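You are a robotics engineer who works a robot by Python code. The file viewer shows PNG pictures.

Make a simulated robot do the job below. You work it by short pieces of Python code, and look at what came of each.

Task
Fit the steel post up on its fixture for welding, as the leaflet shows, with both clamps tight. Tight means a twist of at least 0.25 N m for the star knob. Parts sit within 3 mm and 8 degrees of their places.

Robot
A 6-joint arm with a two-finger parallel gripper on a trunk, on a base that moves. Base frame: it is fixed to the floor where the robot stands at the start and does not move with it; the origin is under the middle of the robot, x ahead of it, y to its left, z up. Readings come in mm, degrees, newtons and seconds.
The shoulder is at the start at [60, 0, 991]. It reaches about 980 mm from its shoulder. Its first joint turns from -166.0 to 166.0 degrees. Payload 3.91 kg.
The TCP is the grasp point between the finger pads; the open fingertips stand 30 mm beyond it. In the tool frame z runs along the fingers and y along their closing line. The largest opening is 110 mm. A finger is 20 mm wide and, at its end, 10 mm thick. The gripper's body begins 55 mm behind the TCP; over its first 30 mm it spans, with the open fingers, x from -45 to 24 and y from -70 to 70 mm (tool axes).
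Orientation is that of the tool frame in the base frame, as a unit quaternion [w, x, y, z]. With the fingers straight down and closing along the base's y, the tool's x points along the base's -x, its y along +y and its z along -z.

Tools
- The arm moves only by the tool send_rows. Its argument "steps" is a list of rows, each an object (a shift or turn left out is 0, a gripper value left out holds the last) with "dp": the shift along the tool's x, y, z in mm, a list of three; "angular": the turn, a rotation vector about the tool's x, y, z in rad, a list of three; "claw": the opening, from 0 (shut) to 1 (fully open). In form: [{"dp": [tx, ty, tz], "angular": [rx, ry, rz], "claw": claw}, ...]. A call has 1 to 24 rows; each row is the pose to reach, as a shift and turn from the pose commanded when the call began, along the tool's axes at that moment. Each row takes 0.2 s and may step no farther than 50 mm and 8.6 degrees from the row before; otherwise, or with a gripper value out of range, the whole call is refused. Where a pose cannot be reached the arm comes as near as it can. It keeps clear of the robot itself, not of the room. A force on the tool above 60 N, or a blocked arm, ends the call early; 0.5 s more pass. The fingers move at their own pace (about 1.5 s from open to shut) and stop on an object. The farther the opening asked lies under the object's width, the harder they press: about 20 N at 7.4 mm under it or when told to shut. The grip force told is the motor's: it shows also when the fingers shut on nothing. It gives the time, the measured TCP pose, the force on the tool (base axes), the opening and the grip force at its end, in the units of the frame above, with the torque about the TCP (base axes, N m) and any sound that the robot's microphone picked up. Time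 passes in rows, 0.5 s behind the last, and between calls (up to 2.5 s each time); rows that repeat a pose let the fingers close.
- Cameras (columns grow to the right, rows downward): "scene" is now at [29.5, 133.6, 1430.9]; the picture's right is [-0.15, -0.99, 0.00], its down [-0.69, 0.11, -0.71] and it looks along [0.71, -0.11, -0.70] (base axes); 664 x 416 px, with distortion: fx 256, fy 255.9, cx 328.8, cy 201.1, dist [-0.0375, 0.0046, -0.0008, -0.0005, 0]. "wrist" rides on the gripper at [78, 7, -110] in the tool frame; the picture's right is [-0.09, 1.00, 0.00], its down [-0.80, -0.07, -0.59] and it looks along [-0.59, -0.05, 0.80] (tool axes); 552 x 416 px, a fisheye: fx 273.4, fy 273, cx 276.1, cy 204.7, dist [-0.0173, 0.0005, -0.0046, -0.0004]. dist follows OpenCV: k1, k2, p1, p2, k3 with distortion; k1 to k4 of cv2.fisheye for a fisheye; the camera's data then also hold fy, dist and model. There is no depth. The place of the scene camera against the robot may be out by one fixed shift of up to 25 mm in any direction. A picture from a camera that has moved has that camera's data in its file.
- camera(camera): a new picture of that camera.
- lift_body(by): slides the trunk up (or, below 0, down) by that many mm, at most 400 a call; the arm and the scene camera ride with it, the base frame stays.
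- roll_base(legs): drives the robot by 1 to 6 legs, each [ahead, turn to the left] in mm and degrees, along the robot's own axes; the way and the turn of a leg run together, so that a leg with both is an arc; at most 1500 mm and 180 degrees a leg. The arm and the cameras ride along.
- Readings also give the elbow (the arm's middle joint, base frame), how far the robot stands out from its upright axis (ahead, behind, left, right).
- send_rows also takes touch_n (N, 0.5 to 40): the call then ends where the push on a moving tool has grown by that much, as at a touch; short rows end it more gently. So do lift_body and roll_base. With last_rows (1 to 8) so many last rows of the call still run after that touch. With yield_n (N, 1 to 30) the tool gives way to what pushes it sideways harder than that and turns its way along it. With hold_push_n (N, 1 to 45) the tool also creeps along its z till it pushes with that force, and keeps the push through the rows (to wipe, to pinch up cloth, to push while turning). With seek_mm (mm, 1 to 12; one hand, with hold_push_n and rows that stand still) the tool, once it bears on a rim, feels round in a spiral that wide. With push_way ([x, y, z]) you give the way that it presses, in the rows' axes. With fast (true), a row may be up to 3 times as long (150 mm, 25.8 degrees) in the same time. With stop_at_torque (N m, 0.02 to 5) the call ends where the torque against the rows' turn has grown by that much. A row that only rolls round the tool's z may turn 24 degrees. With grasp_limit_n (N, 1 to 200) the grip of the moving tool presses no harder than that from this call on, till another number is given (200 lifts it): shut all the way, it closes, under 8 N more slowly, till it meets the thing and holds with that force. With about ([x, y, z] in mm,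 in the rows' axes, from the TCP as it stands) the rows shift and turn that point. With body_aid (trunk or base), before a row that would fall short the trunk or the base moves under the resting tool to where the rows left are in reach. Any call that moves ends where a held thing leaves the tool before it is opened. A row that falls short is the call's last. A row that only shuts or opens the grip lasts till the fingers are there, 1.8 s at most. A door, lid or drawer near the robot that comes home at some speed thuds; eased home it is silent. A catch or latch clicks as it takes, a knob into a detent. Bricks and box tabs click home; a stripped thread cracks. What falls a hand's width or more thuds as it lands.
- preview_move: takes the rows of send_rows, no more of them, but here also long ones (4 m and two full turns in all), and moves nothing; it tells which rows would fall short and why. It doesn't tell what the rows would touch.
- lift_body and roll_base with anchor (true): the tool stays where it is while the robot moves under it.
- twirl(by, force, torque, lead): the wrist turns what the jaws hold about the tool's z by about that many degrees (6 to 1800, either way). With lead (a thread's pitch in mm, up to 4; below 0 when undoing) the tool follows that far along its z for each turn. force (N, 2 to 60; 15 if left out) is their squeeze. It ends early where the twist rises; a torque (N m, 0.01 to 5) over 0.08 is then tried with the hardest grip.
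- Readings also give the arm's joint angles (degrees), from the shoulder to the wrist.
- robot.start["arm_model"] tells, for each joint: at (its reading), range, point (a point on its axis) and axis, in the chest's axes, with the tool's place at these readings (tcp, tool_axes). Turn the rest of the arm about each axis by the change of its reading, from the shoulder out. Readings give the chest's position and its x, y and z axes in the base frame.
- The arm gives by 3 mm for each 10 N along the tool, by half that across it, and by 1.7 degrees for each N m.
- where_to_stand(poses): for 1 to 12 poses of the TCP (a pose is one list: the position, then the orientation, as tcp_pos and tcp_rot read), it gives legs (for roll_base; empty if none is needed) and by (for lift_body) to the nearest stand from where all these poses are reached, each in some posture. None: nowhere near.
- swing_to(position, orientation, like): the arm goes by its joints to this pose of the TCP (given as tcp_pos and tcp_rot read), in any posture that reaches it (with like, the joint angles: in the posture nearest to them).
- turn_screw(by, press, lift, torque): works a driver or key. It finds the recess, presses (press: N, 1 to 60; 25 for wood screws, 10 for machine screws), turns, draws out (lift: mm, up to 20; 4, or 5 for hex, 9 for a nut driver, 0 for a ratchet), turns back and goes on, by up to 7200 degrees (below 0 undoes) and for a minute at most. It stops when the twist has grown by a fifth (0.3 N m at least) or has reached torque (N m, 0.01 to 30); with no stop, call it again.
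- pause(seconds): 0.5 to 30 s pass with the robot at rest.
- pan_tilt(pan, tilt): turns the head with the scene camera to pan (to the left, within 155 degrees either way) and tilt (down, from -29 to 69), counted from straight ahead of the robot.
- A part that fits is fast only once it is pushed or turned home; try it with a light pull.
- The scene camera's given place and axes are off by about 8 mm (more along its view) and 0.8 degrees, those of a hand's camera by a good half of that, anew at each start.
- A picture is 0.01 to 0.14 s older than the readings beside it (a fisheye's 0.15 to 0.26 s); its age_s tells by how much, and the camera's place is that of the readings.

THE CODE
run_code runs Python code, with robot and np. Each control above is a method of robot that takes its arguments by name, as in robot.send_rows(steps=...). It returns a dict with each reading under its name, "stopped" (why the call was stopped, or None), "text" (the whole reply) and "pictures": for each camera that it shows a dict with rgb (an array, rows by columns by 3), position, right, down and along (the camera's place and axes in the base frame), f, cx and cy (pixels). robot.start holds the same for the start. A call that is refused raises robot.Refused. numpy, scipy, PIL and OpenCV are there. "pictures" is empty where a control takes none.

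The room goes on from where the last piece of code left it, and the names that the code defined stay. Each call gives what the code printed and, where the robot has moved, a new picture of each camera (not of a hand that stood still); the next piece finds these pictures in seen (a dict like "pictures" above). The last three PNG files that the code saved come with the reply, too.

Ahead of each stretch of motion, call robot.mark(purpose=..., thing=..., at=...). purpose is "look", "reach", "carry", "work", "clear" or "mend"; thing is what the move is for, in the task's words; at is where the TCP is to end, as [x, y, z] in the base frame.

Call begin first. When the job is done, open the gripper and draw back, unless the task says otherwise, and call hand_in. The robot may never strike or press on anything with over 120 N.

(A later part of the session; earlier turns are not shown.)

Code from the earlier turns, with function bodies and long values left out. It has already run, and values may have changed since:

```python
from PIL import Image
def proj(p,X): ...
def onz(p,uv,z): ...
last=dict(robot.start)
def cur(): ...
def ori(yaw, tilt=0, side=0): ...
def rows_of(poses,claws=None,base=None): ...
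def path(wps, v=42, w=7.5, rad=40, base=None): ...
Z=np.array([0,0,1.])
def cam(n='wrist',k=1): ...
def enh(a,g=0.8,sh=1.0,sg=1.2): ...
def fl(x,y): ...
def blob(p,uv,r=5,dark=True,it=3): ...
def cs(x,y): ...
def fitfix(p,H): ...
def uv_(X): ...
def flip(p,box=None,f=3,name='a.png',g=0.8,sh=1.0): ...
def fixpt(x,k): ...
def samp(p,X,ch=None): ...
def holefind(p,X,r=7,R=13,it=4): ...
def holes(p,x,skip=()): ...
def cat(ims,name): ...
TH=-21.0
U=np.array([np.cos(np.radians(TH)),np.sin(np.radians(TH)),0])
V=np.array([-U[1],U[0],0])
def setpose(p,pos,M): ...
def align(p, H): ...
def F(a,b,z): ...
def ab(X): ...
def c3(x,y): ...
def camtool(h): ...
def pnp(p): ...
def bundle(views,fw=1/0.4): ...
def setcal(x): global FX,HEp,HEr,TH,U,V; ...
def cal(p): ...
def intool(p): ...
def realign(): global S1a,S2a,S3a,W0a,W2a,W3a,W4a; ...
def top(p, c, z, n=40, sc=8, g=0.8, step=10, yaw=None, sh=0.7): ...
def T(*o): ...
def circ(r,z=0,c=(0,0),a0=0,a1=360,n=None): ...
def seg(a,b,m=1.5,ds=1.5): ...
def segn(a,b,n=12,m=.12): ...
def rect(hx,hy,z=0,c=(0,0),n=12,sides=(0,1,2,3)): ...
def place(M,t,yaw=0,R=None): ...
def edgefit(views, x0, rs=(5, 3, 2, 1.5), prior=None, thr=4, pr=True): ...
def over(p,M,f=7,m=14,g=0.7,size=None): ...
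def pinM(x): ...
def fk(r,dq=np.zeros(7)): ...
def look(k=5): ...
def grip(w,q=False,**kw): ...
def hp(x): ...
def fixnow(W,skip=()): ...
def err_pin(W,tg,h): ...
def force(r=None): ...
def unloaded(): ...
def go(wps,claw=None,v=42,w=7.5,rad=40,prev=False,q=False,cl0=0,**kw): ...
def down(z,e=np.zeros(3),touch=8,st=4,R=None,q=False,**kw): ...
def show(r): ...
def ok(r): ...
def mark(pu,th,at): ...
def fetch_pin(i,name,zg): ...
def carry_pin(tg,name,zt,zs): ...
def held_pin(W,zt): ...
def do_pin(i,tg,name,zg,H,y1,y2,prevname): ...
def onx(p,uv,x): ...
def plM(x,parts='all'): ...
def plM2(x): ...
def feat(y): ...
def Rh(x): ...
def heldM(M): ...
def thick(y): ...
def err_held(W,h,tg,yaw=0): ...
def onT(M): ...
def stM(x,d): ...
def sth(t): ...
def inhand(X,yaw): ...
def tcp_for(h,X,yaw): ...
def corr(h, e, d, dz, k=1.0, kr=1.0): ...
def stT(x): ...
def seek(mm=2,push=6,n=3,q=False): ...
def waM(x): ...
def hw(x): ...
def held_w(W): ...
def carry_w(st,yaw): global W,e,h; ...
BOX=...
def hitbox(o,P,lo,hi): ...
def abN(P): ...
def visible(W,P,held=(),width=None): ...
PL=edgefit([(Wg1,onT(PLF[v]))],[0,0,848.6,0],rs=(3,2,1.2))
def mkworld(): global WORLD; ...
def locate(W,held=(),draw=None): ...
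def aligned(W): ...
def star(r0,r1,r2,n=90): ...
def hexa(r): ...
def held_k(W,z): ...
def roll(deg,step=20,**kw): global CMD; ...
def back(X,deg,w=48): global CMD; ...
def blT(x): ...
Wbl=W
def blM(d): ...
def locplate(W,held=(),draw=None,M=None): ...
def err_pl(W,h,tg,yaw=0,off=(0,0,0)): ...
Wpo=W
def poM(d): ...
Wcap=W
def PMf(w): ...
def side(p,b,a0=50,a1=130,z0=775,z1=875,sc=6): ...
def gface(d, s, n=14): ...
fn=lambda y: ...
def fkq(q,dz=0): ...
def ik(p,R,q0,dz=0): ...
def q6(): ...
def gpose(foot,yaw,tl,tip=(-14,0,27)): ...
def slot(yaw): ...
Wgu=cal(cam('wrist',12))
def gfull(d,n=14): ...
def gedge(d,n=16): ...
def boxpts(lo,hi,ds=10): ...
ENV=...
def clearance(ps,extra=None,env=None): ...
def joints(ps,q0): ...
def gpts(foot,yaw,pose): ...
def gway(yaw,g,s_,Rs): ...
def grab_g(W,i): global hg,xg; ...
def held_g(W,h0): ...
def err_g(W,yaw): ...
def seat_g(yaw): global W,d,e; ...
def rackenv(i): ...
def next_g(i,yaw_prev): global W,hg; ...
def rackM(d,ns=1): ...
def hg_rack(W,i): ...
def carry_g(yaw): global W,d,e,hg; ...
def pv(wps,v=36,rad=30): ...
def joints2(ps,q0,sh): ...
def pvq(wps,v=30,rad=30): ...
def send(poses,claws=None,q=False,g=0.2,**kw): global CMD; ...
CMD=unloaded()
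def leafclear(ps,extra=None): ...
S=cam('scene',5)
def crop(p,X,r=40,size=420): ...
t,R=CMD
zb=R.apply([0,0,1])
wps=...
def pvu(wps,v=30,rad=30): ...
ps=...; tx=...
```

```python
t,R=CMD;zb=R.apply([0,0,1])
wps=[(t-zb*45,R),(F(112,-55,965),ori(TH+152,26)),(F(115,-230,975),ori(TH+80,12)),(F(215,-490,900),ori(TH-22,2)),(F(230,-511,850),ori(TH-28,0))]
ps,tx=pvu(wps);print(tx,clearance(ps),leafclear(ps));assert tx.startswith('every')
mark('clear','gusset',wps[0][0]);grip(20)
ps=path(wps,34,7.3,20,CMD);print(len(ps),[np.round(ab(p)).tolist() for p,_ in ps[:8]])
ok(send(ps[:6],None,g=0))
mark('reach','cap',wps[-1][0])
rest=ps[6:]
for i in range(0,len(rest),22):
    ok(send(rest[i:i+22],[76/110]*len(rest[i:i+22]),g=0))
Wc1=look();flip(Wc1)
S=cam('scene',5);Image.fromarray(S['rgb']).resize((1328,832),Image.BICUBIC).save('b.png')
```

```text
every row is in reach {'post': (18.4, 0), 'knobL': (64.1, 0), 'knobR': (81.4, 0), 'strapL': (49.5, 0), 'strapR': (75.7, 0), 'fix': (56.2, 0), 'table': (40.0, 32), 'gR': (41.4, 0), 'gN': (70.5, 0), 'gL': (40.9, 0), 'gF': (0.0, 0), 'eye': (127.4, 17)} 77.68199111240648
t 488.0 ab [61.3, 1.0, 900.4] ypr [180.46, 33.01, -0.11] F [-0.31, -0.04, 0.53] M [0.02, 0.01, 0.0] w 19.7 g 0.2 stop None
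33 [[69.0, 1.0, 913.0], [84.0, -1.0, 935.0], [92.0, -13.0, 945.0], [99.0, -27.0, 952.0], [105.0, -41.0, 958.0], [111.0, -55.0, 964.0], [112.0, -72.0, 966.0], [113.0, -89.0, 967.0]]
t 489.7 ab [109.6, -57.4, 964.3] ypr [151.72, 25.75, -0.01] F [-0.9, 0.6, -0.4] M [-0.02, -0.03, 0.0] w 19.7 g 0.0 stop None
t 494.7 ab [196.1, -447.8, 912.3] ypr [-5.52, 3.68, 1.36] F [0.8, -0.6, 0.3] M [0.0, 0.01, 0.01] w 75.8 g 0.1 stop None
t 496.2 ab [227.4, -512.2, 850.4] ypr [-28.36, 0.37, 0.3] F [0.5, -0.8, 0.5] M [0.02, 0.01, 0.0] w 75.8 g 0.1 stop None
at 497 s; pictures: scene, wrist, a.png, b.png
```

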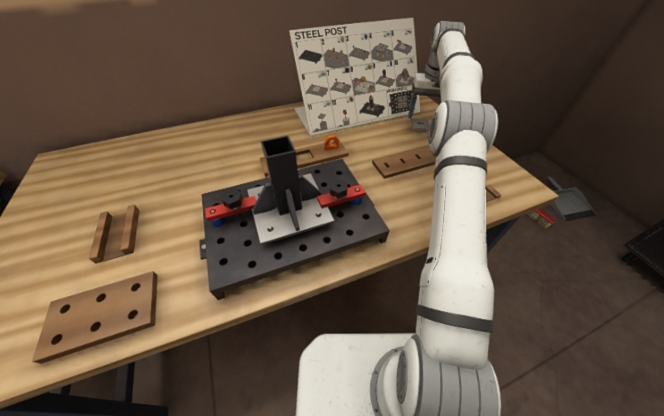

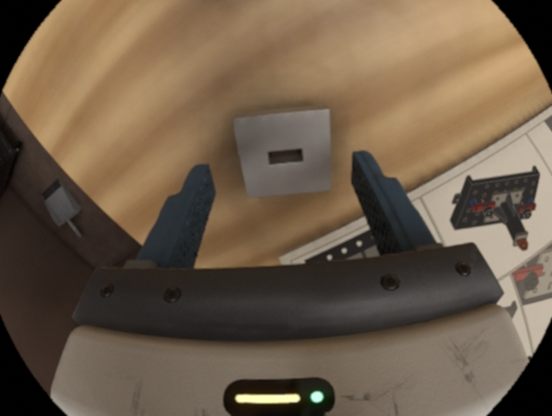

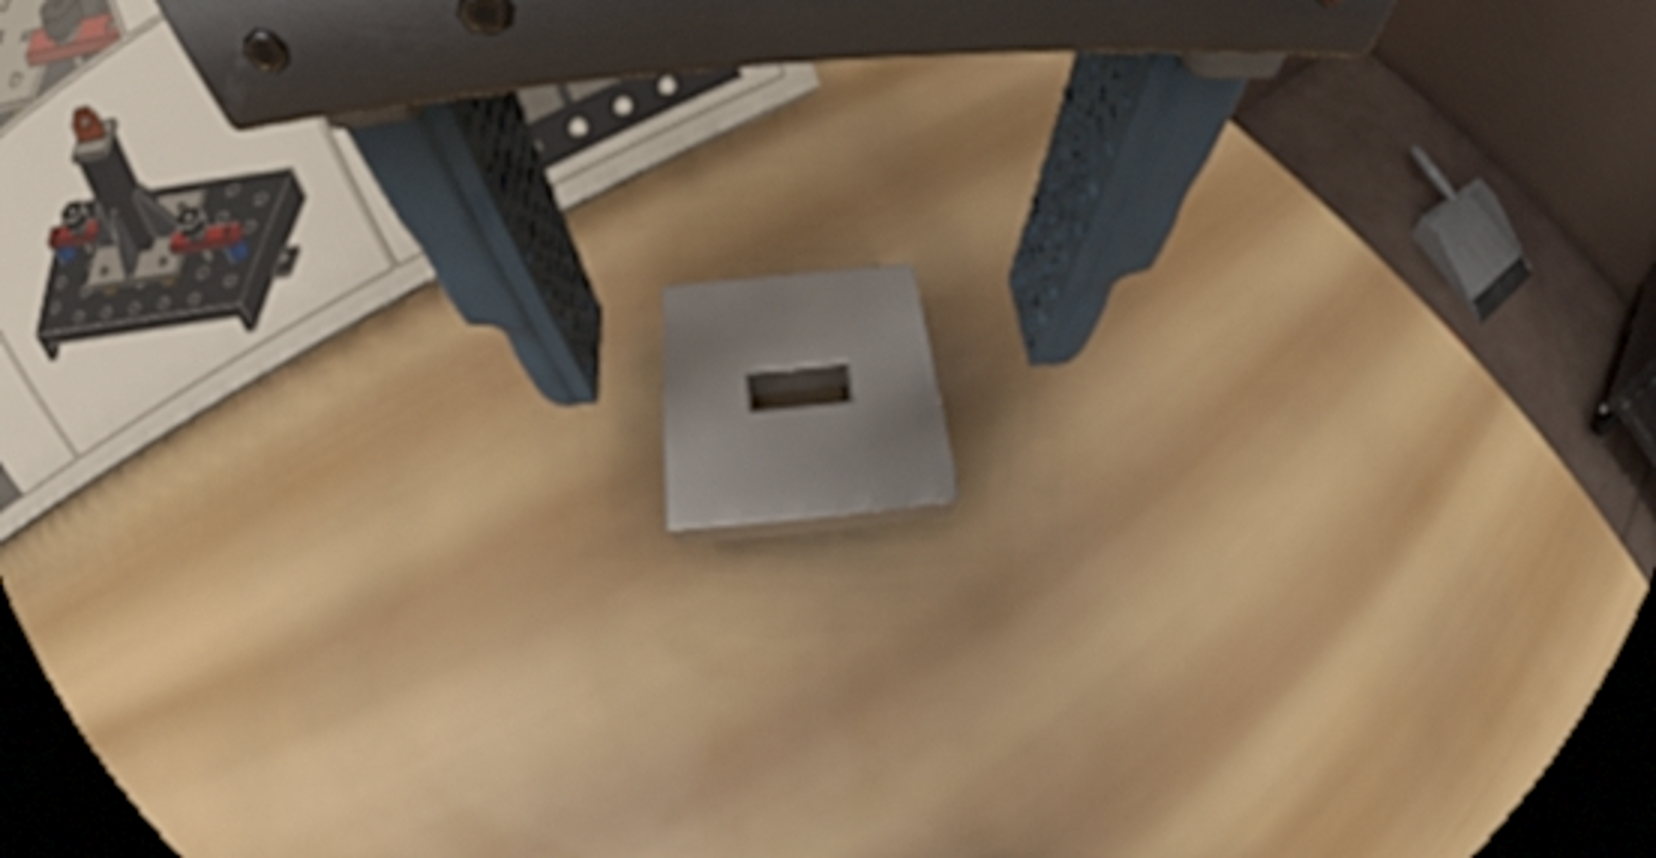

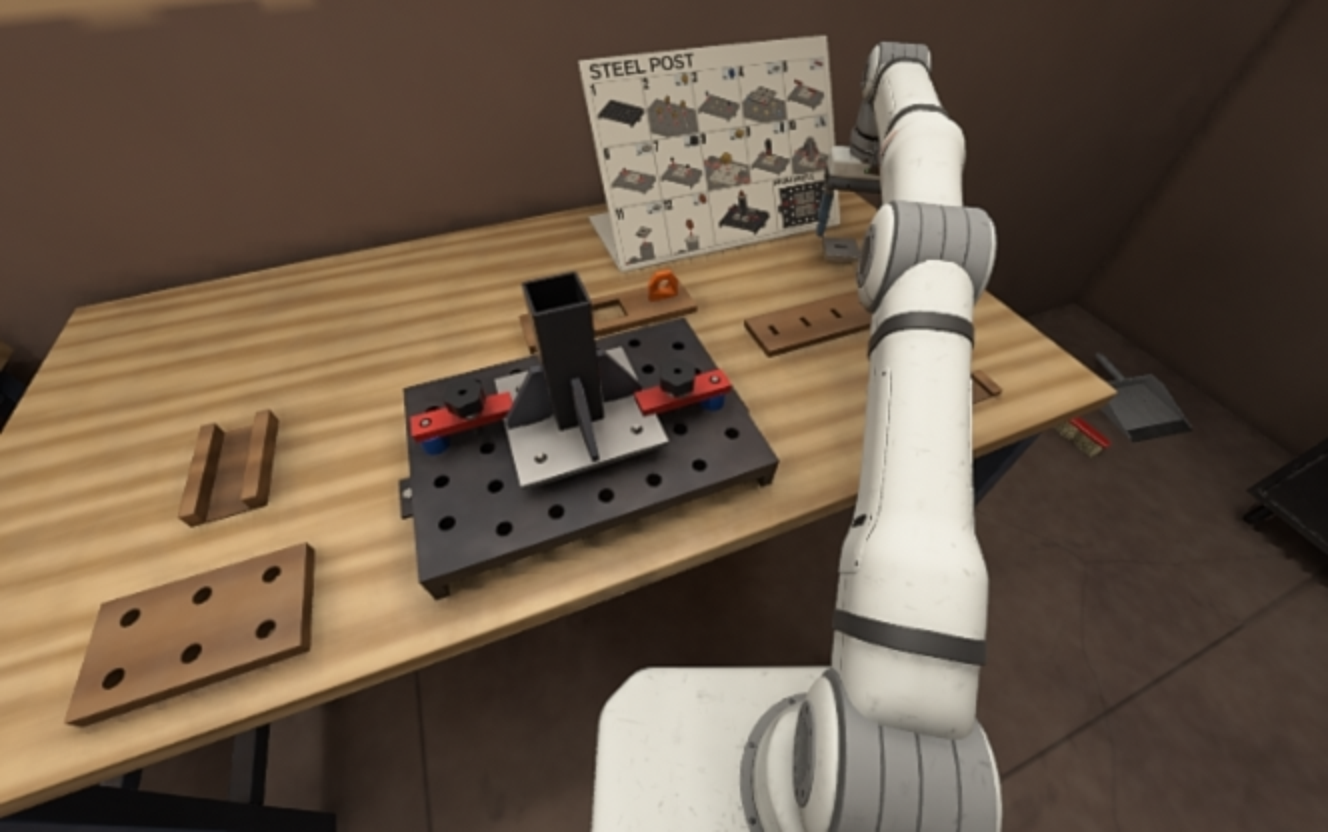

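```python
for z in (796,798,800):
    P=np.array([ab(onz(Wc1,fl(*u),z)) for u in [(665,287),(912,265),(956,502),(667,530)]]);print(z,P.mean(0),np.linalg.norm(P-np.roll(P,1,0),axis=1))
def capM(s=28,sx=4.3,sy=10.5): return np.vstack([rect(s,s,0,n=20),rect(sx,sy,0,n=8)])
x=edgefit([(Wc1,lambda x:onT(capM(*x[4:7]))(x))],[*P.mean(0)[:2],800,-28,28,4.3,10.5],prior=[9,9,.01,5,5,5,5])
print(x);xc=x
over(Wc1,onT(capM(*x[4:7]))(x),size=800).save('a.png')
M=np.vstack([rect(x[4],x[4],0,n=10),rect(x[4],x[4],-10,n=10,sides=(1,2)),rect(21.4,21.4,-20,n=10,sides=(1,2))])
over(Wgu,onT(M)(x),size=900).save('b.png')
```

```text
796 [ 231.5  -511.22  796.  ] [57.01 56.48 56.99 56.4 ]
798 [ 230.63 -510.73  798.  ] [56.27 55.74 56.24 55.67]
800 [ 229.77 -510.25  800.  ] [55.52 55.   55.5  54.93]
fit [ 229.98 -510.41  800.    -27.73   27.82    4.25   10.3 ] n [112] med 0.04
[ 229.98 -510.41  800.    -27.73   27.82    4.25   10.3 ]
at 497 s; pictures: a.png, b.png
```

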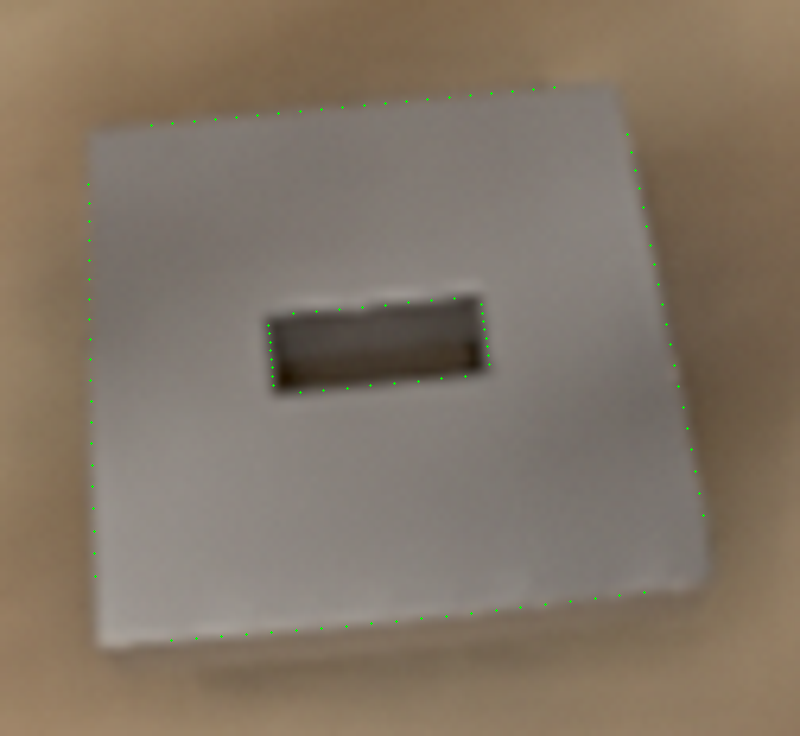

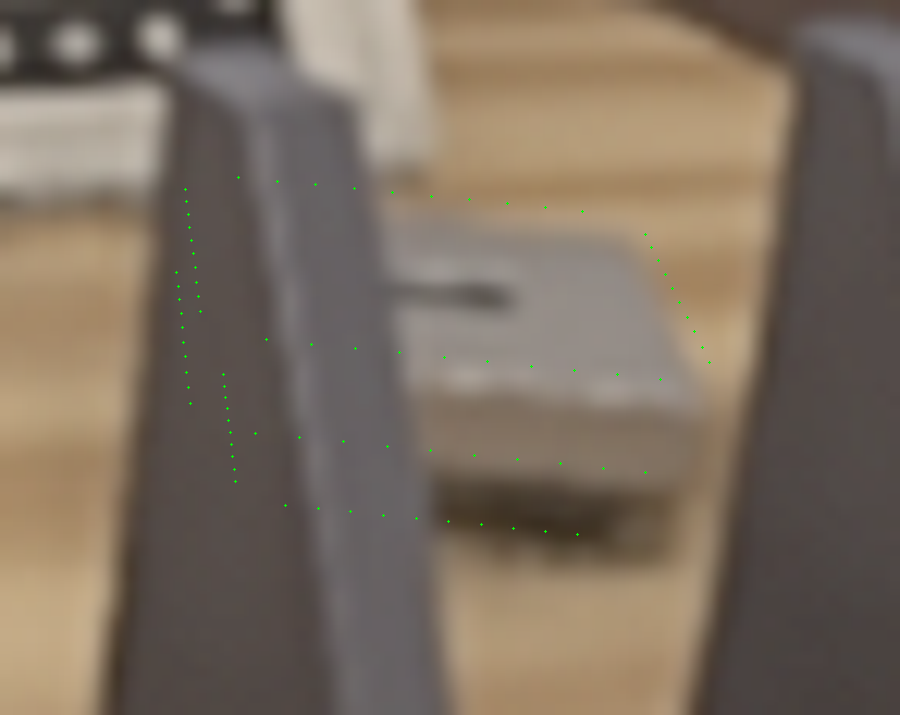

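```python
XC=F(230.2,-510.55,799.5);YC=-27.73
t,R=cur();tg=F(230.2,-510.55,815.5);Rt=ori(TH+YC,0)
e=CMD[0]-t;print(e)
mark('reach','cap',tg)
ok(go([(tg+e*.6,Rt)],claw=68,v=14,g=0))
Wc2=look()
x=edgefit([(W,lambda x:onT(capM(*x[4:7]))(x)) for W in (Wc1,Wc2)],xc,prior=[9,9,9,5,5,5,5])
x2=edgefit([(Wc2,lambda x:onT(capM(28,4.3,10.3))(x))],x[:4]);print(inhand(F(*x2[:3]),TH+x2[3]))
flip(Wc2)
```

```text
[ 2.79  0.24 -0.3 ]
t 498.1 ab [230.3, -511.2, 815.5] ypr [-27.85, 0.22, 0.35] F [-0.4, 0.2, 0.3] M [0.02, 0.01, -0.01] w 67.6 g 0.0 stop None
fit [ 229.28 -508.95  802.62  -27.7    27.33    4.14   10.21] n [110, 112] med 0.13
fit [ 230.82 -509.76  799.92  -27.62] n [112] med 0.18
[ 0.31  1.45 15.69  0.23  0.22 -0.35]
at 499 s; pictures: scene, wrist, a.png
```

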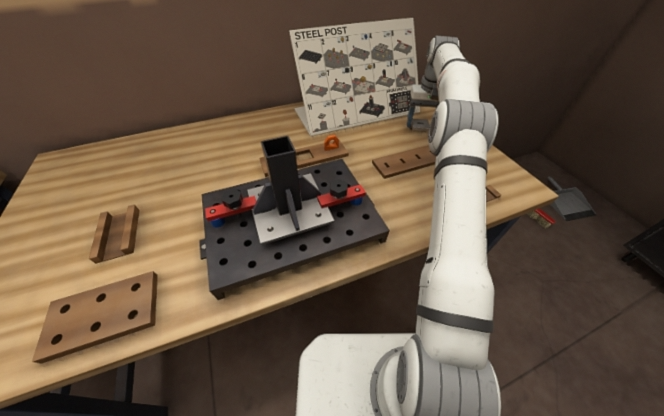

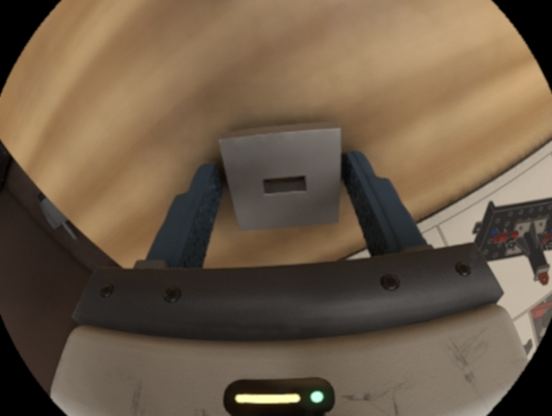

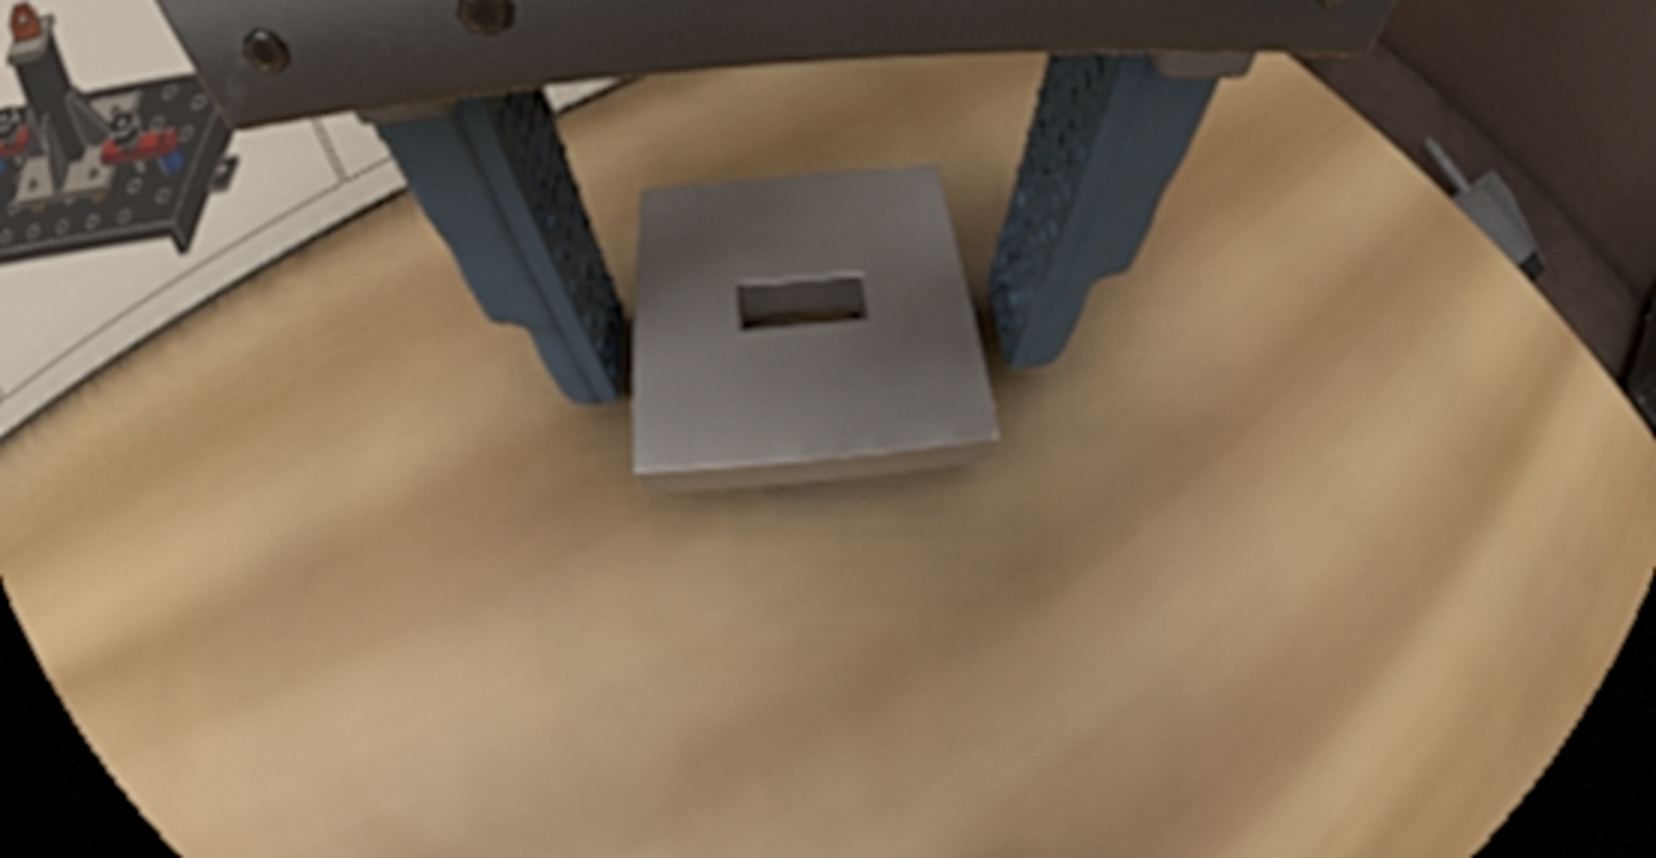

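```python
grip(0)
Wc3=look()
h0=inhand(F(*x2[:3]),TH+x2[3]);h0[1]=0
CM=capM(28,4.3,10.3)
h=edgefit([(intool(Wc3),heldM(CM))],h0,rs=(3,2,1.3),prior=[3,3,3,2,.3,.3])
PT=F(PL[0]+.6,PL[1]+.4,998.8)
p,R=tcp_for(h,PT+Z*34,TH)
t,R0=CMD
wps=[(t+Z*50,R0),(F(60,-140,1065),R),(p+Z*14,R),(p,R)]
ps,tx=pvu(wps);print(tx,clearance(ps,heldM(np.vstack([CM,rect(21.5,21.5,-20)]))(h)[:,:3]),leafclear(ps));joints(ps,q6())
assert tx.startswith('every') and 52<last['width']<57
mark('carry','cap',p)
ok(go(wps,v=34,rad=40,g=0))
Wc4=look();flip(Wc4)
```

```text
t 499.6 ab [230.1, -511.2, 815.4] ypr [-27.7, 0.17, 0.46] F [-0.07, -0.04, 0.63] M [-0.03, 0.01, 0.06] w 55.6 g 19.7 stop None
fit [-0.52  0.02 15.81 -0.16  0.15 -0.43] n [110] med 0.08
every row is in reach {'post': (13.8, 23), 'knobL': (138.6, 23), 'knobR': (138.7, 23), 'strapL': (155.9, 23), 'strapR': (155.9, 23), 'fix': (148.3, 11), 'table': (12.8, 0), 'gR': (93.9, 23), 'gN': (93.9, 23), 'gL': (93.9, 23), 'gF': (93.9, 23), 'eye': (141.8, 10)} 64.71544365374359
n 24 min [-38.  -1.  27.   0.  83.  -8.   0.] max [11. 60. 93.  0. 93. 16.  0.] step [ 4.  7. 10.  0.  5.  4.  0.]
t 504.9 ab [-2.1, -1.7, 1047.1] ypr [-0.2, 0.57, 0.69] F [-0.1, 0.3, -3.4] M [0.01, -0.02, 0.01] w 55.6 g 20.0 stop None
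at 505 s; pictures: scene, wrist, a.png
```

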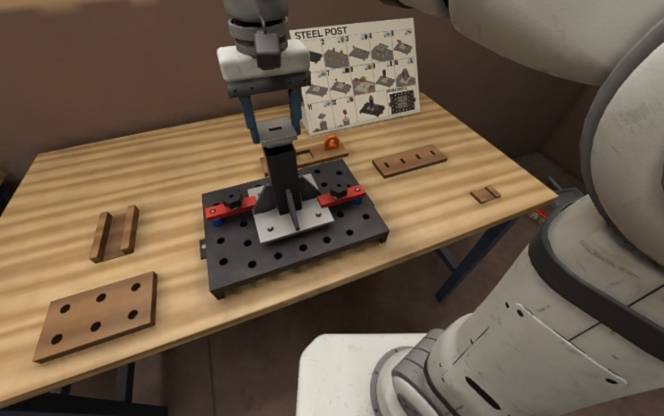

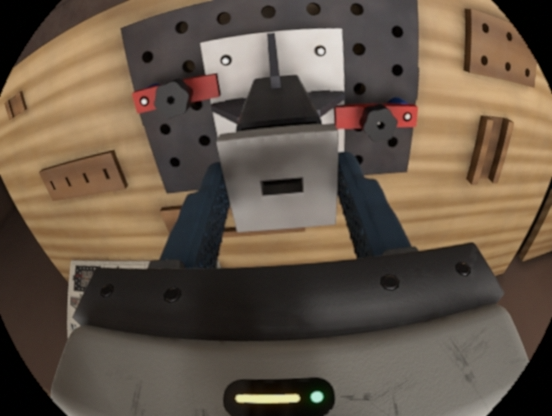

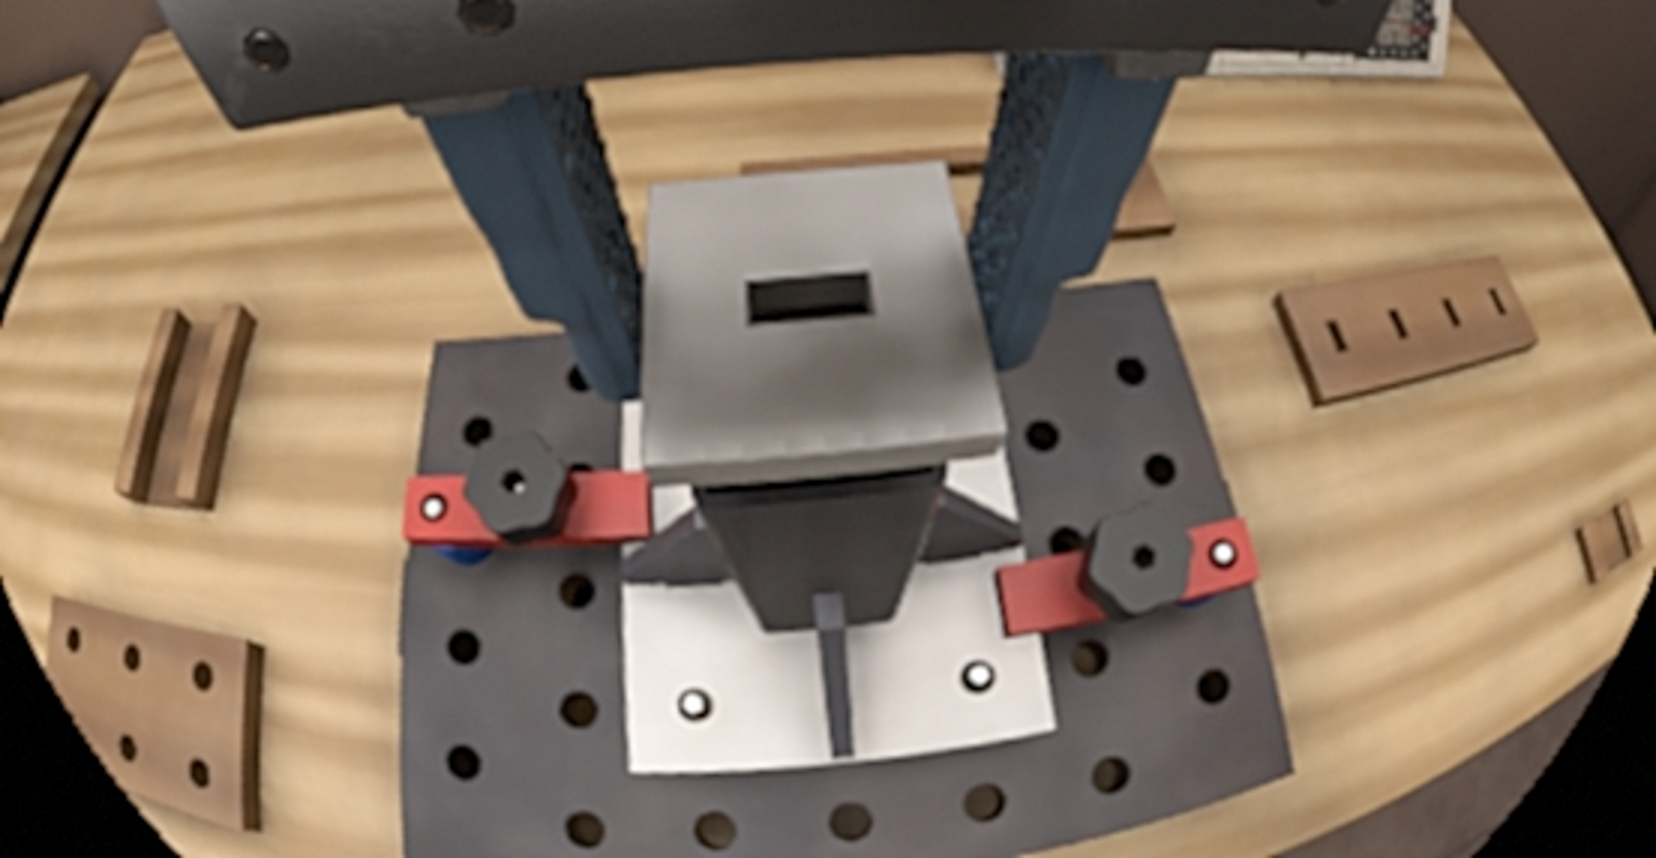

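```python
h2=edgefit([(intool(Wc4),heldM(np.vstack([rect(28,28,0,n=20,sides=(0,1,3)),rect(4.3,10.3,0,n=8)])))],h,rs=(2,1.3),prior=[3,3,.5,2,.5,.5])
hb=[((-29,-29,15),(29,29,27))]
x=locplate(Wc4,hb);e,d=err_pl(Wc4,h2,[.6,.4,150])
PN=np.vstack([rect(21.8,21.8,0,n=20,sides=(2,)),segn((-25,25,0),(-25,25,-25),10),segn((-25,-25,0),(-25,-25,-15),8),segn((-25,25,-100),(-25,25,-148),10),segn((-25,-25,-100),(-25,-25,-148),10)])
xp=edgefit([(Wc4,onT(PN))],[x[0]+.6,x[1]+.4,x[2]+150,0],rs=(2,1.3),prior=[3,3,.01,.5])
x_=Wc4['pl'];Wc4['pl']=xp;e,d=err_pl(Wc4,h2,[0,0,0]);Wc4['pl']=x_
over(Wc4,onT(np.vstack([PN,rect(25,25,0,sides=(2,))]))(xp),size=1100,g=.5).save('a.png')
S=cam('scene',5);crop(S,F(0,0,1010),50,700).save('b.png')
```

```text
fit [-0.67  0.04 15.89  0.    0.37 -0.43] n [90] med 0.1
plate 72 [ 0.85 -0.84 -1.35 -0.1 ]
err ab [  1.59   0.88 -33.51] part yaw,pitch,roll [-0.04 -0.2   0.26]
fit [  1.29  -2.32 997.5   -0.05] n [43] med 0.09
err ab [  2.38  -0.69 -33.51] part yaw,pitch,roll [-0.14 -0.2   0.26]
at 505 s; pictures: a.png, b.png
```

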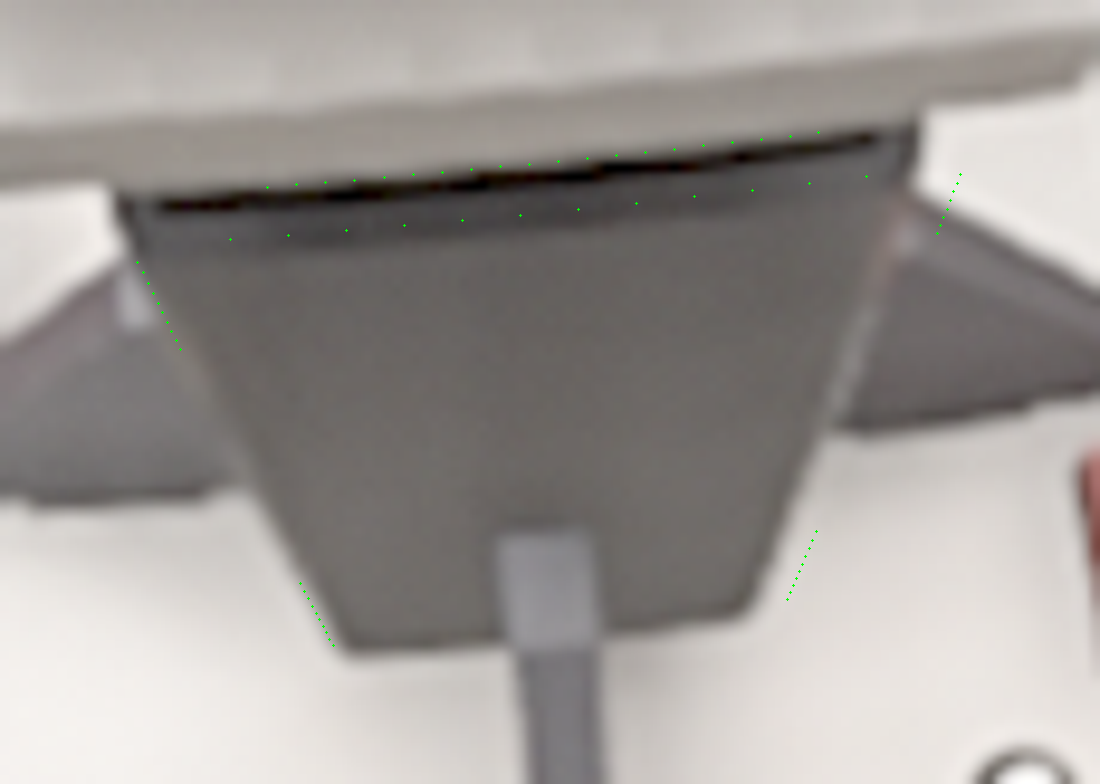

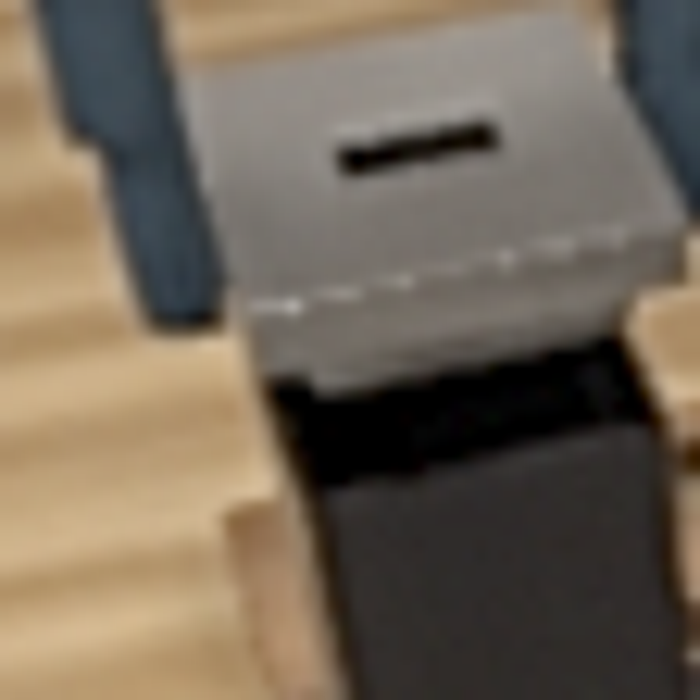

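```python
h=h2;e=1.55*U+.88*V;d=np.array([0,-.2,.26])
p1,R1=corr(h,e,d,-10,1.0,.7)
mark('carry','cap',p1-Z*13.5)
ok(go([(p1,R1)],v=8,g=0))
Wc5=look();x=locplate(Wc5,hb);e,d=err_pl(Wc5,h,[.6,.4,150])
if np.linalg.norm(e[:2])<1.2:
    e[2]=0;down(CMD[0][2]-18,e*.8,touch=7,st=3)
    Wc6=look();x=locplate(Wc6,hb);e,d=err_pl(Wc6,h,[.6,.4,150]);show(last)
    h2=edgefit([(intool(Wc6),heldM(np.vstack([rect(28,28,0,n=20,sides=(0,1,3)),rect(4.3,10.3,0,n=8)])))],h,rs=(2,1.3),prior=[3,3,3,2,3,3])
    flip(Wc6)
S=cam('scene',5);crop(S,F(0,0,1000),50,700).save('b.png')
```

```text
t 506.3 ab [-0.1, -0.2, 1038.2] ypr [-0.2, 0.45, 0.67] F [0.7, -0.2, -2.8] M [0.01, -0.01, -0.01] w 55.6 g 19.5 stop None
plate 72 [ 0.33 -1.27 -0.24 -0.02]
err ab [ -0.79  -1.33 -23.6 ] part yaw,pitch,roll [-0.01  0.03 -0.37]
at 507 s; pictures: scene, wrist, b.png
```

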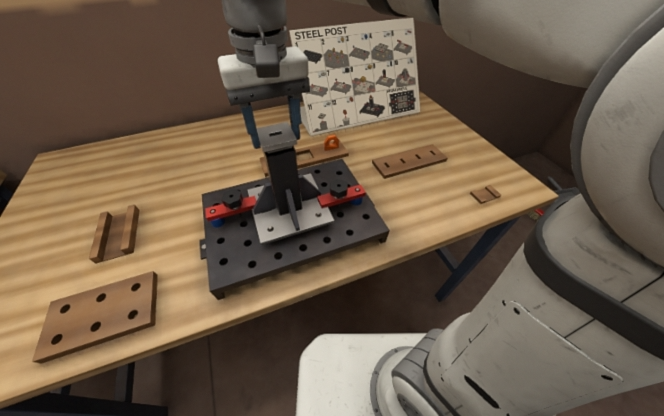

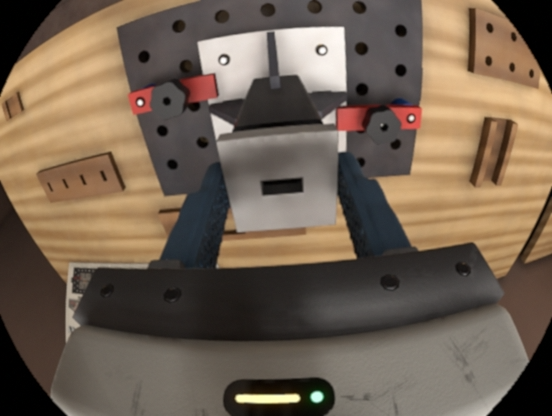

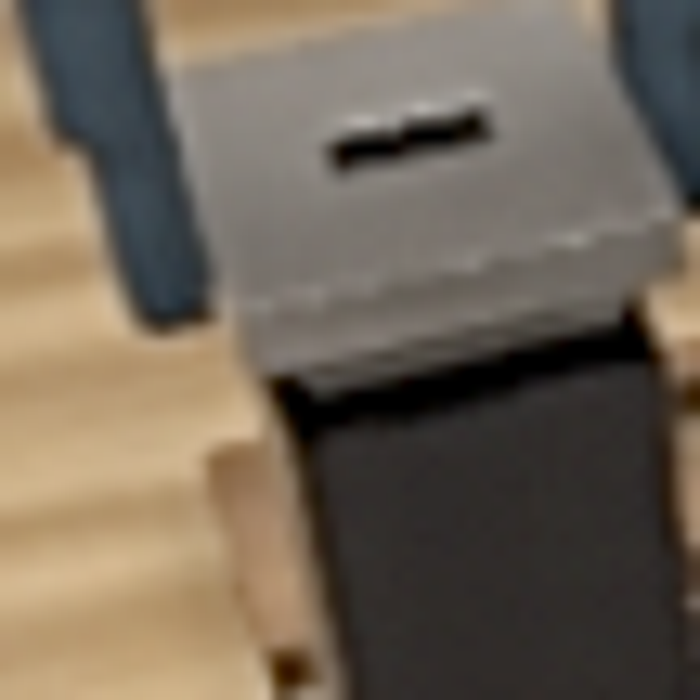

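```python
e[2]=0;down(CMD[0][2]-18,e*.7,touch=7,st=3)
Wc6=look();x=locplate(Wc6,hb);show(last)
h2=edgefit([(intool(Wc6),heldM(np.vstack([rect(28,28,0,n=20,sides=(0,1,3)),rect(4.3,10.3,0,n=8)])))],h,rs=(3,2,1.3),prior=[3,3,3,2,3,3])
e,d=err_pl(Wc6,h2,[.6,.4,150])
flip(Wc6)
S=cam('scene',5);crop(S,F(0,0,1000),50,700).save('b.png')
```

```text
t 508.9 ab [-0.8, -1.8, 1025.1] ypr [-0.09, 0.32, 0.18] F [0.0, 0.3, -2.2] M [0.01, -0.03, 0.01] w 55.6 g 19.8 stop stopped in row 6: the force on the tool changed by as much as was asked; the commanded pose now lies on the row's line, as far along as the tool got
   > stopped in row 6: the force on the tool changed by as much as was asked; the commanded pose now lies on the row's line, as far along as the tool got
plate 70 [ 0.34 -1.33  0.92 -0.01]
t 509.4 ab [-0.8, -1.8, 1025.1] ypr [-0.09, 0.32, 0.18] F [-0.05, -0.17, -2.0] M [-0.01, -0.01, -0.01] w 55.6 g 19.9 stop None
fit [-0.66  0.01 15.74 -0.05  0.43  0.05] n [86] med 0.05
err ab [-0.01  0.53 -9.59] part yaw,pitch,roll [-0.06  0.11  0.22]
at 509 s; pictures: scene, wrist, a.png, b.png
```

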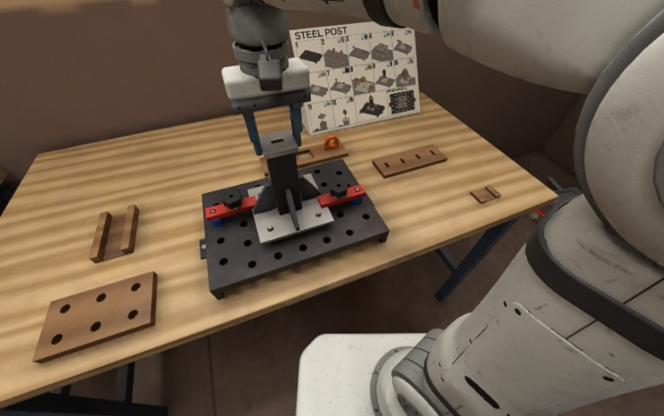

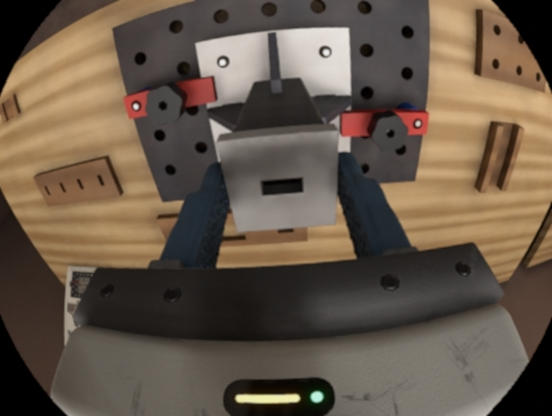

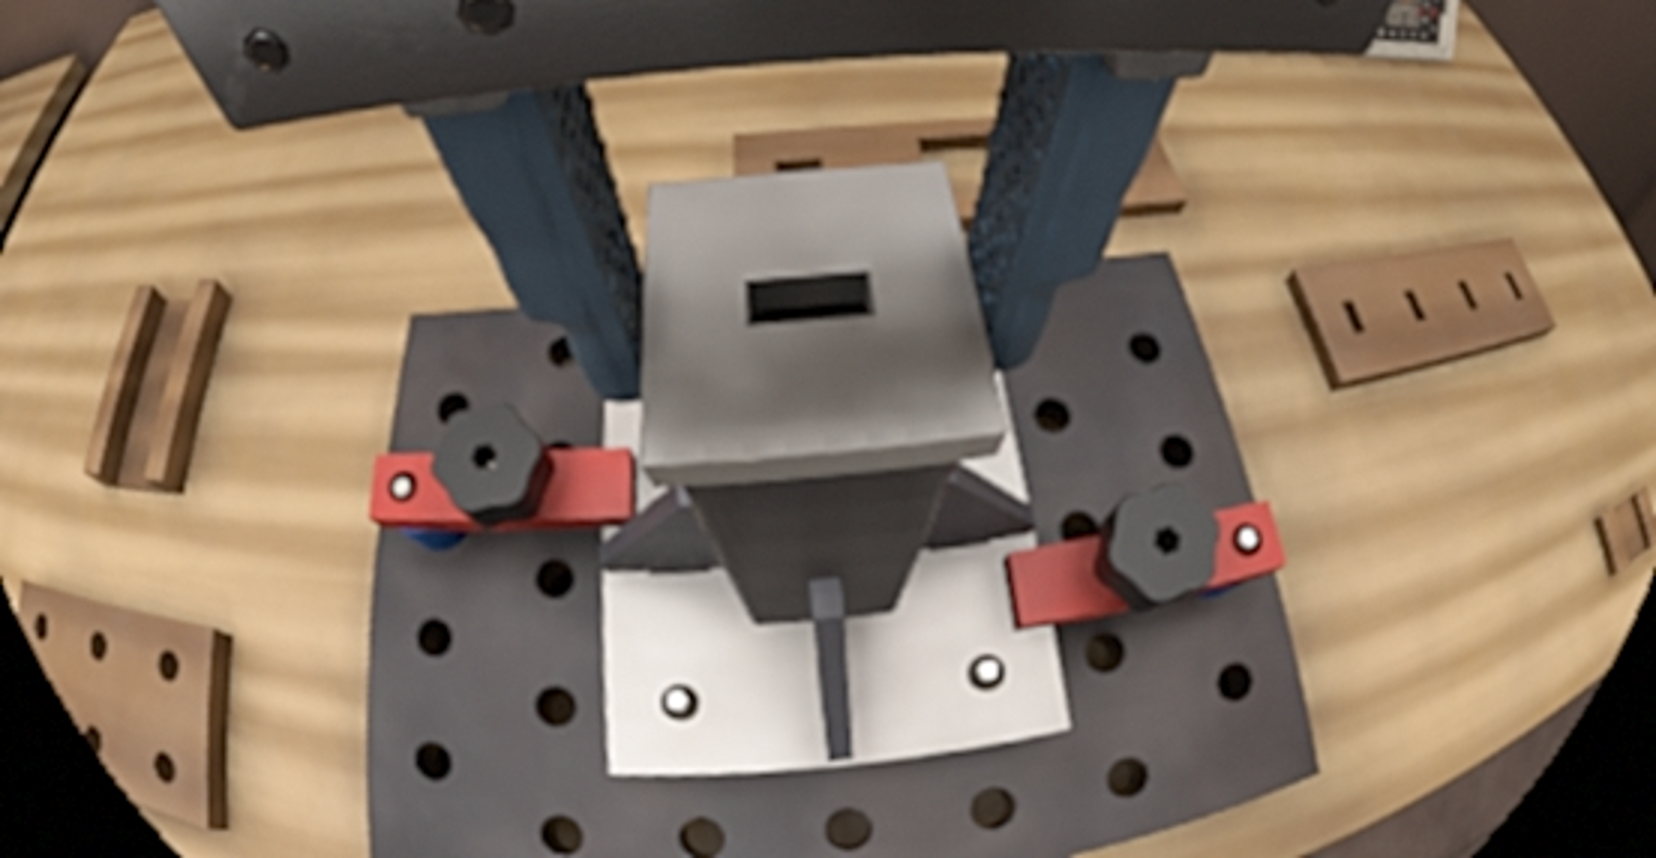

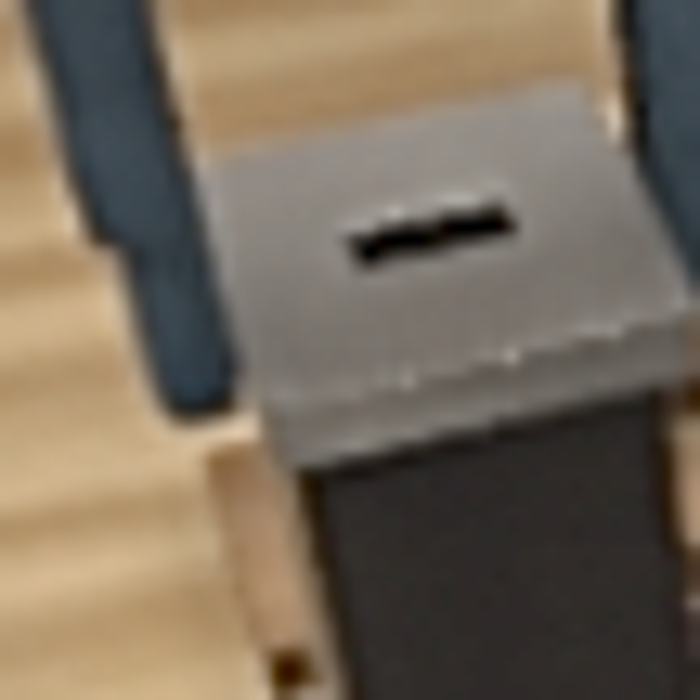

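```python
def eyeM(w=20,h1=28,w2=10,H=40,t=4,zc=24,r=8,back=True,hole=True,bottom=True):
    P=[(w,0),(w,h1),(w2,H),(-w2,H),(-w,h1),(-w,0)];L=[]
    for i in range(5):L.append(segn((-t,*P[i]),(-t,*P[i+1]),10))
    if bottom:L.append(segn((-t,*P[5]),(-t,*P[0]),14))
    if back:
        for i in ((1,2,3) if back is True else back):L.append(segn((t,*P[i]),(t,*P[i+1]),10))
    if hole:
        c=circ(r,n=24);L.append(np.c_[-t+0*c[:,0],c[:,0],c[:,1]+zc,0*c[:,0],c[:,3],c[:,4]])
    return np.vstack(L)
def uncrop(p,X,r,size,xy):
    M=np.array([X+r*np.array(d) for d in [(1,0,0),(-1,0,0),(0,1,0),(0,-1,0),(0,0,1),(0,0,-1)]]);u=proj(p,M);c=proj(p,X);hh=int(np.ceil(abs(u-c).max()));c=np.round(c).astype(int).ravel()
    xy=np.array(xy,float)
    if p['model']=='fisheye':xy=size-xy
    return c-hh+xy*2*hh/size-.5
X0=F(216,-185,812);uc=lambda p,x,y:(p,uncrop(p,X0,35,320,(x%320,y)))
print('botL',T(uc(Wbl,27,253),uc(Wgu,402,253),uc(W3a,703,243),uc(W2a,1040,218)))
print('botR',T(uc(Wbl,187,215),uc(Wgu,589,239),uc(W3a,917,200),uc(W2a,1221,233)))
print('shL',T(uc(Wbl,112,167),uc(Wgu,385,140)))
print('topL',T(uc(Wbl,210,102),uc(Wgu,408,66),uc(W2a,1045,95)))
print('topR',T(uc(Wbl,289,85),uc(Wgu,512,60),uc(W2a,1145,95)))
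cat([over(p,onT(eyeM())([216,-185,792.8,0]),size=400) for p in (Wbl,Wgu,W3a,W2a)],'a.png')
```

```text
botL (array([ 211.78, -163.57,  793.41]), array([0.7, 1.1, 0.3, 0.1]))
botR (array([ 211.77, -207.64,  793.29]), array([0.8, 0.5, 0.6, 0.1]))
shL (array([ 212.39, -164.9 ,  819.44]), array([0.5, 0.4]))
topL (array([ 211.78, -175.14,  835.67]), array([0.9, 0.8, 0.3]))
topR (array([ 212.73, -198.45,  835.29]), array([0.8, 1.1, 0.4]))
at 509 s; pictures: a.png
```

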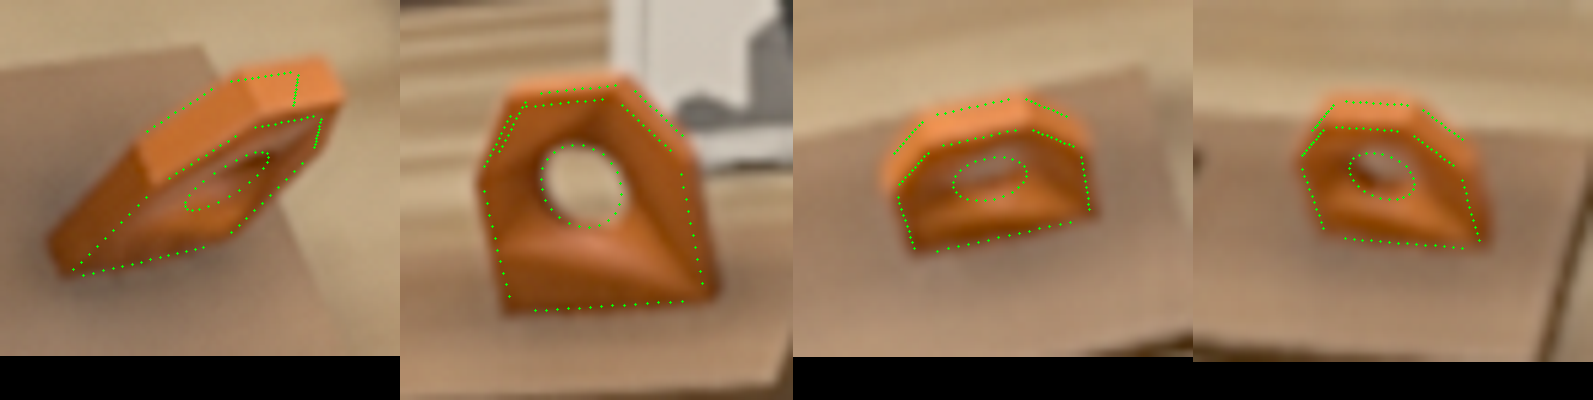

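```python
ENV['cap']=((-29,-29,998),(28,29,1010));BOX.append(((-29,-29,998),(28,29,1008)))
t,R=CMD;Re=ori(TH,0)
wps=[(t+Z*42,R),(F(120,-120,1050),Re),(F(216,-186,910),None),(F(216,-186,872),None)]
ps,tx=pvu(wps);print(tx,clearance(ps[3:]),leafclear(ps));assert tx.startswith('every')
mark('clear','cap',wps[0][0]);grip(68)
ps=path(wps,30,7.3,20,CMD);print([np.round(ab(p)).tolist() for p,_ in ps[:5]])
ok(send([(t+Z*8,R),(t+Z*24,R),(t+Z*34,R)],None,g=0))
mark('reach','lifting eye',wps[-1][0])
ok(go([(F(110,-110,1055),Re)]+wps[2:],claw=60,v=36,rad=50,g=0))
We1=look();flip(We1)
EM=eyeM(22,27,12,42.5)
x=edgefit([(We1,onT(eyeM(22,27,12,42.5,hole=False)))],[216,-186,793,0],prior=[5,5,.01,3])
over(We1,onT(EM)(x),size=800).save('b.png')
```

```text
every row is in reach {'post': (33.2, 0), 'knobL': (178.6, 0), 'knobR': (140.2, 12), 'strapL': (189.5, 0), 'strapR': (158.6, 12), 'fix': (77.9, 12), 'table': (62.0, 12), 'gR': (116.0, 0), 'gN': (128.2, 0), 'gL': (126.2, 0), 'gF': (114.2, 0), 'eye': (6.0, 12), 'cap': (21.8, 0)} 122.54200000000003
t 510.1 ab [-0.4, -0.6, 1024.4] ypr [-0.09, 0.32, 0.18] F [0.42, 0.05, -0.63] M [-0.01, -0.03, 0.0] w 67.6 g 0.1 stop None
[[-1.0, -2.0, 1039.0], [2.0, -5.0, 1062.0], [20.0, -22.0, 1065.0], [41.0, -43.0, 1062.0], [62.0, -63.0, 1059.0]]
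t 511.1 ab [-0.7, 0.1, 1058.8] ypr [-0.09, 0.32, 0.18] F [-0.9, 0.3, -0.5] M [0.0, -0.01, 0.01] w 67.6 g 0.0 stop None
t 514.1 ab [216.4, -183.4, 869.7] ypr [-0.09, 0.32, 0.18] F [-0.8, 0.0, -0.1] M [-0.02, 0.03, 0.03] w 59.6 g 0.2 stop None
fit [ 214.76 -183.82  793.      1.15] n [87] med 0.18
at 515 s; pictures: scene, wrist, a.png, b.png
```

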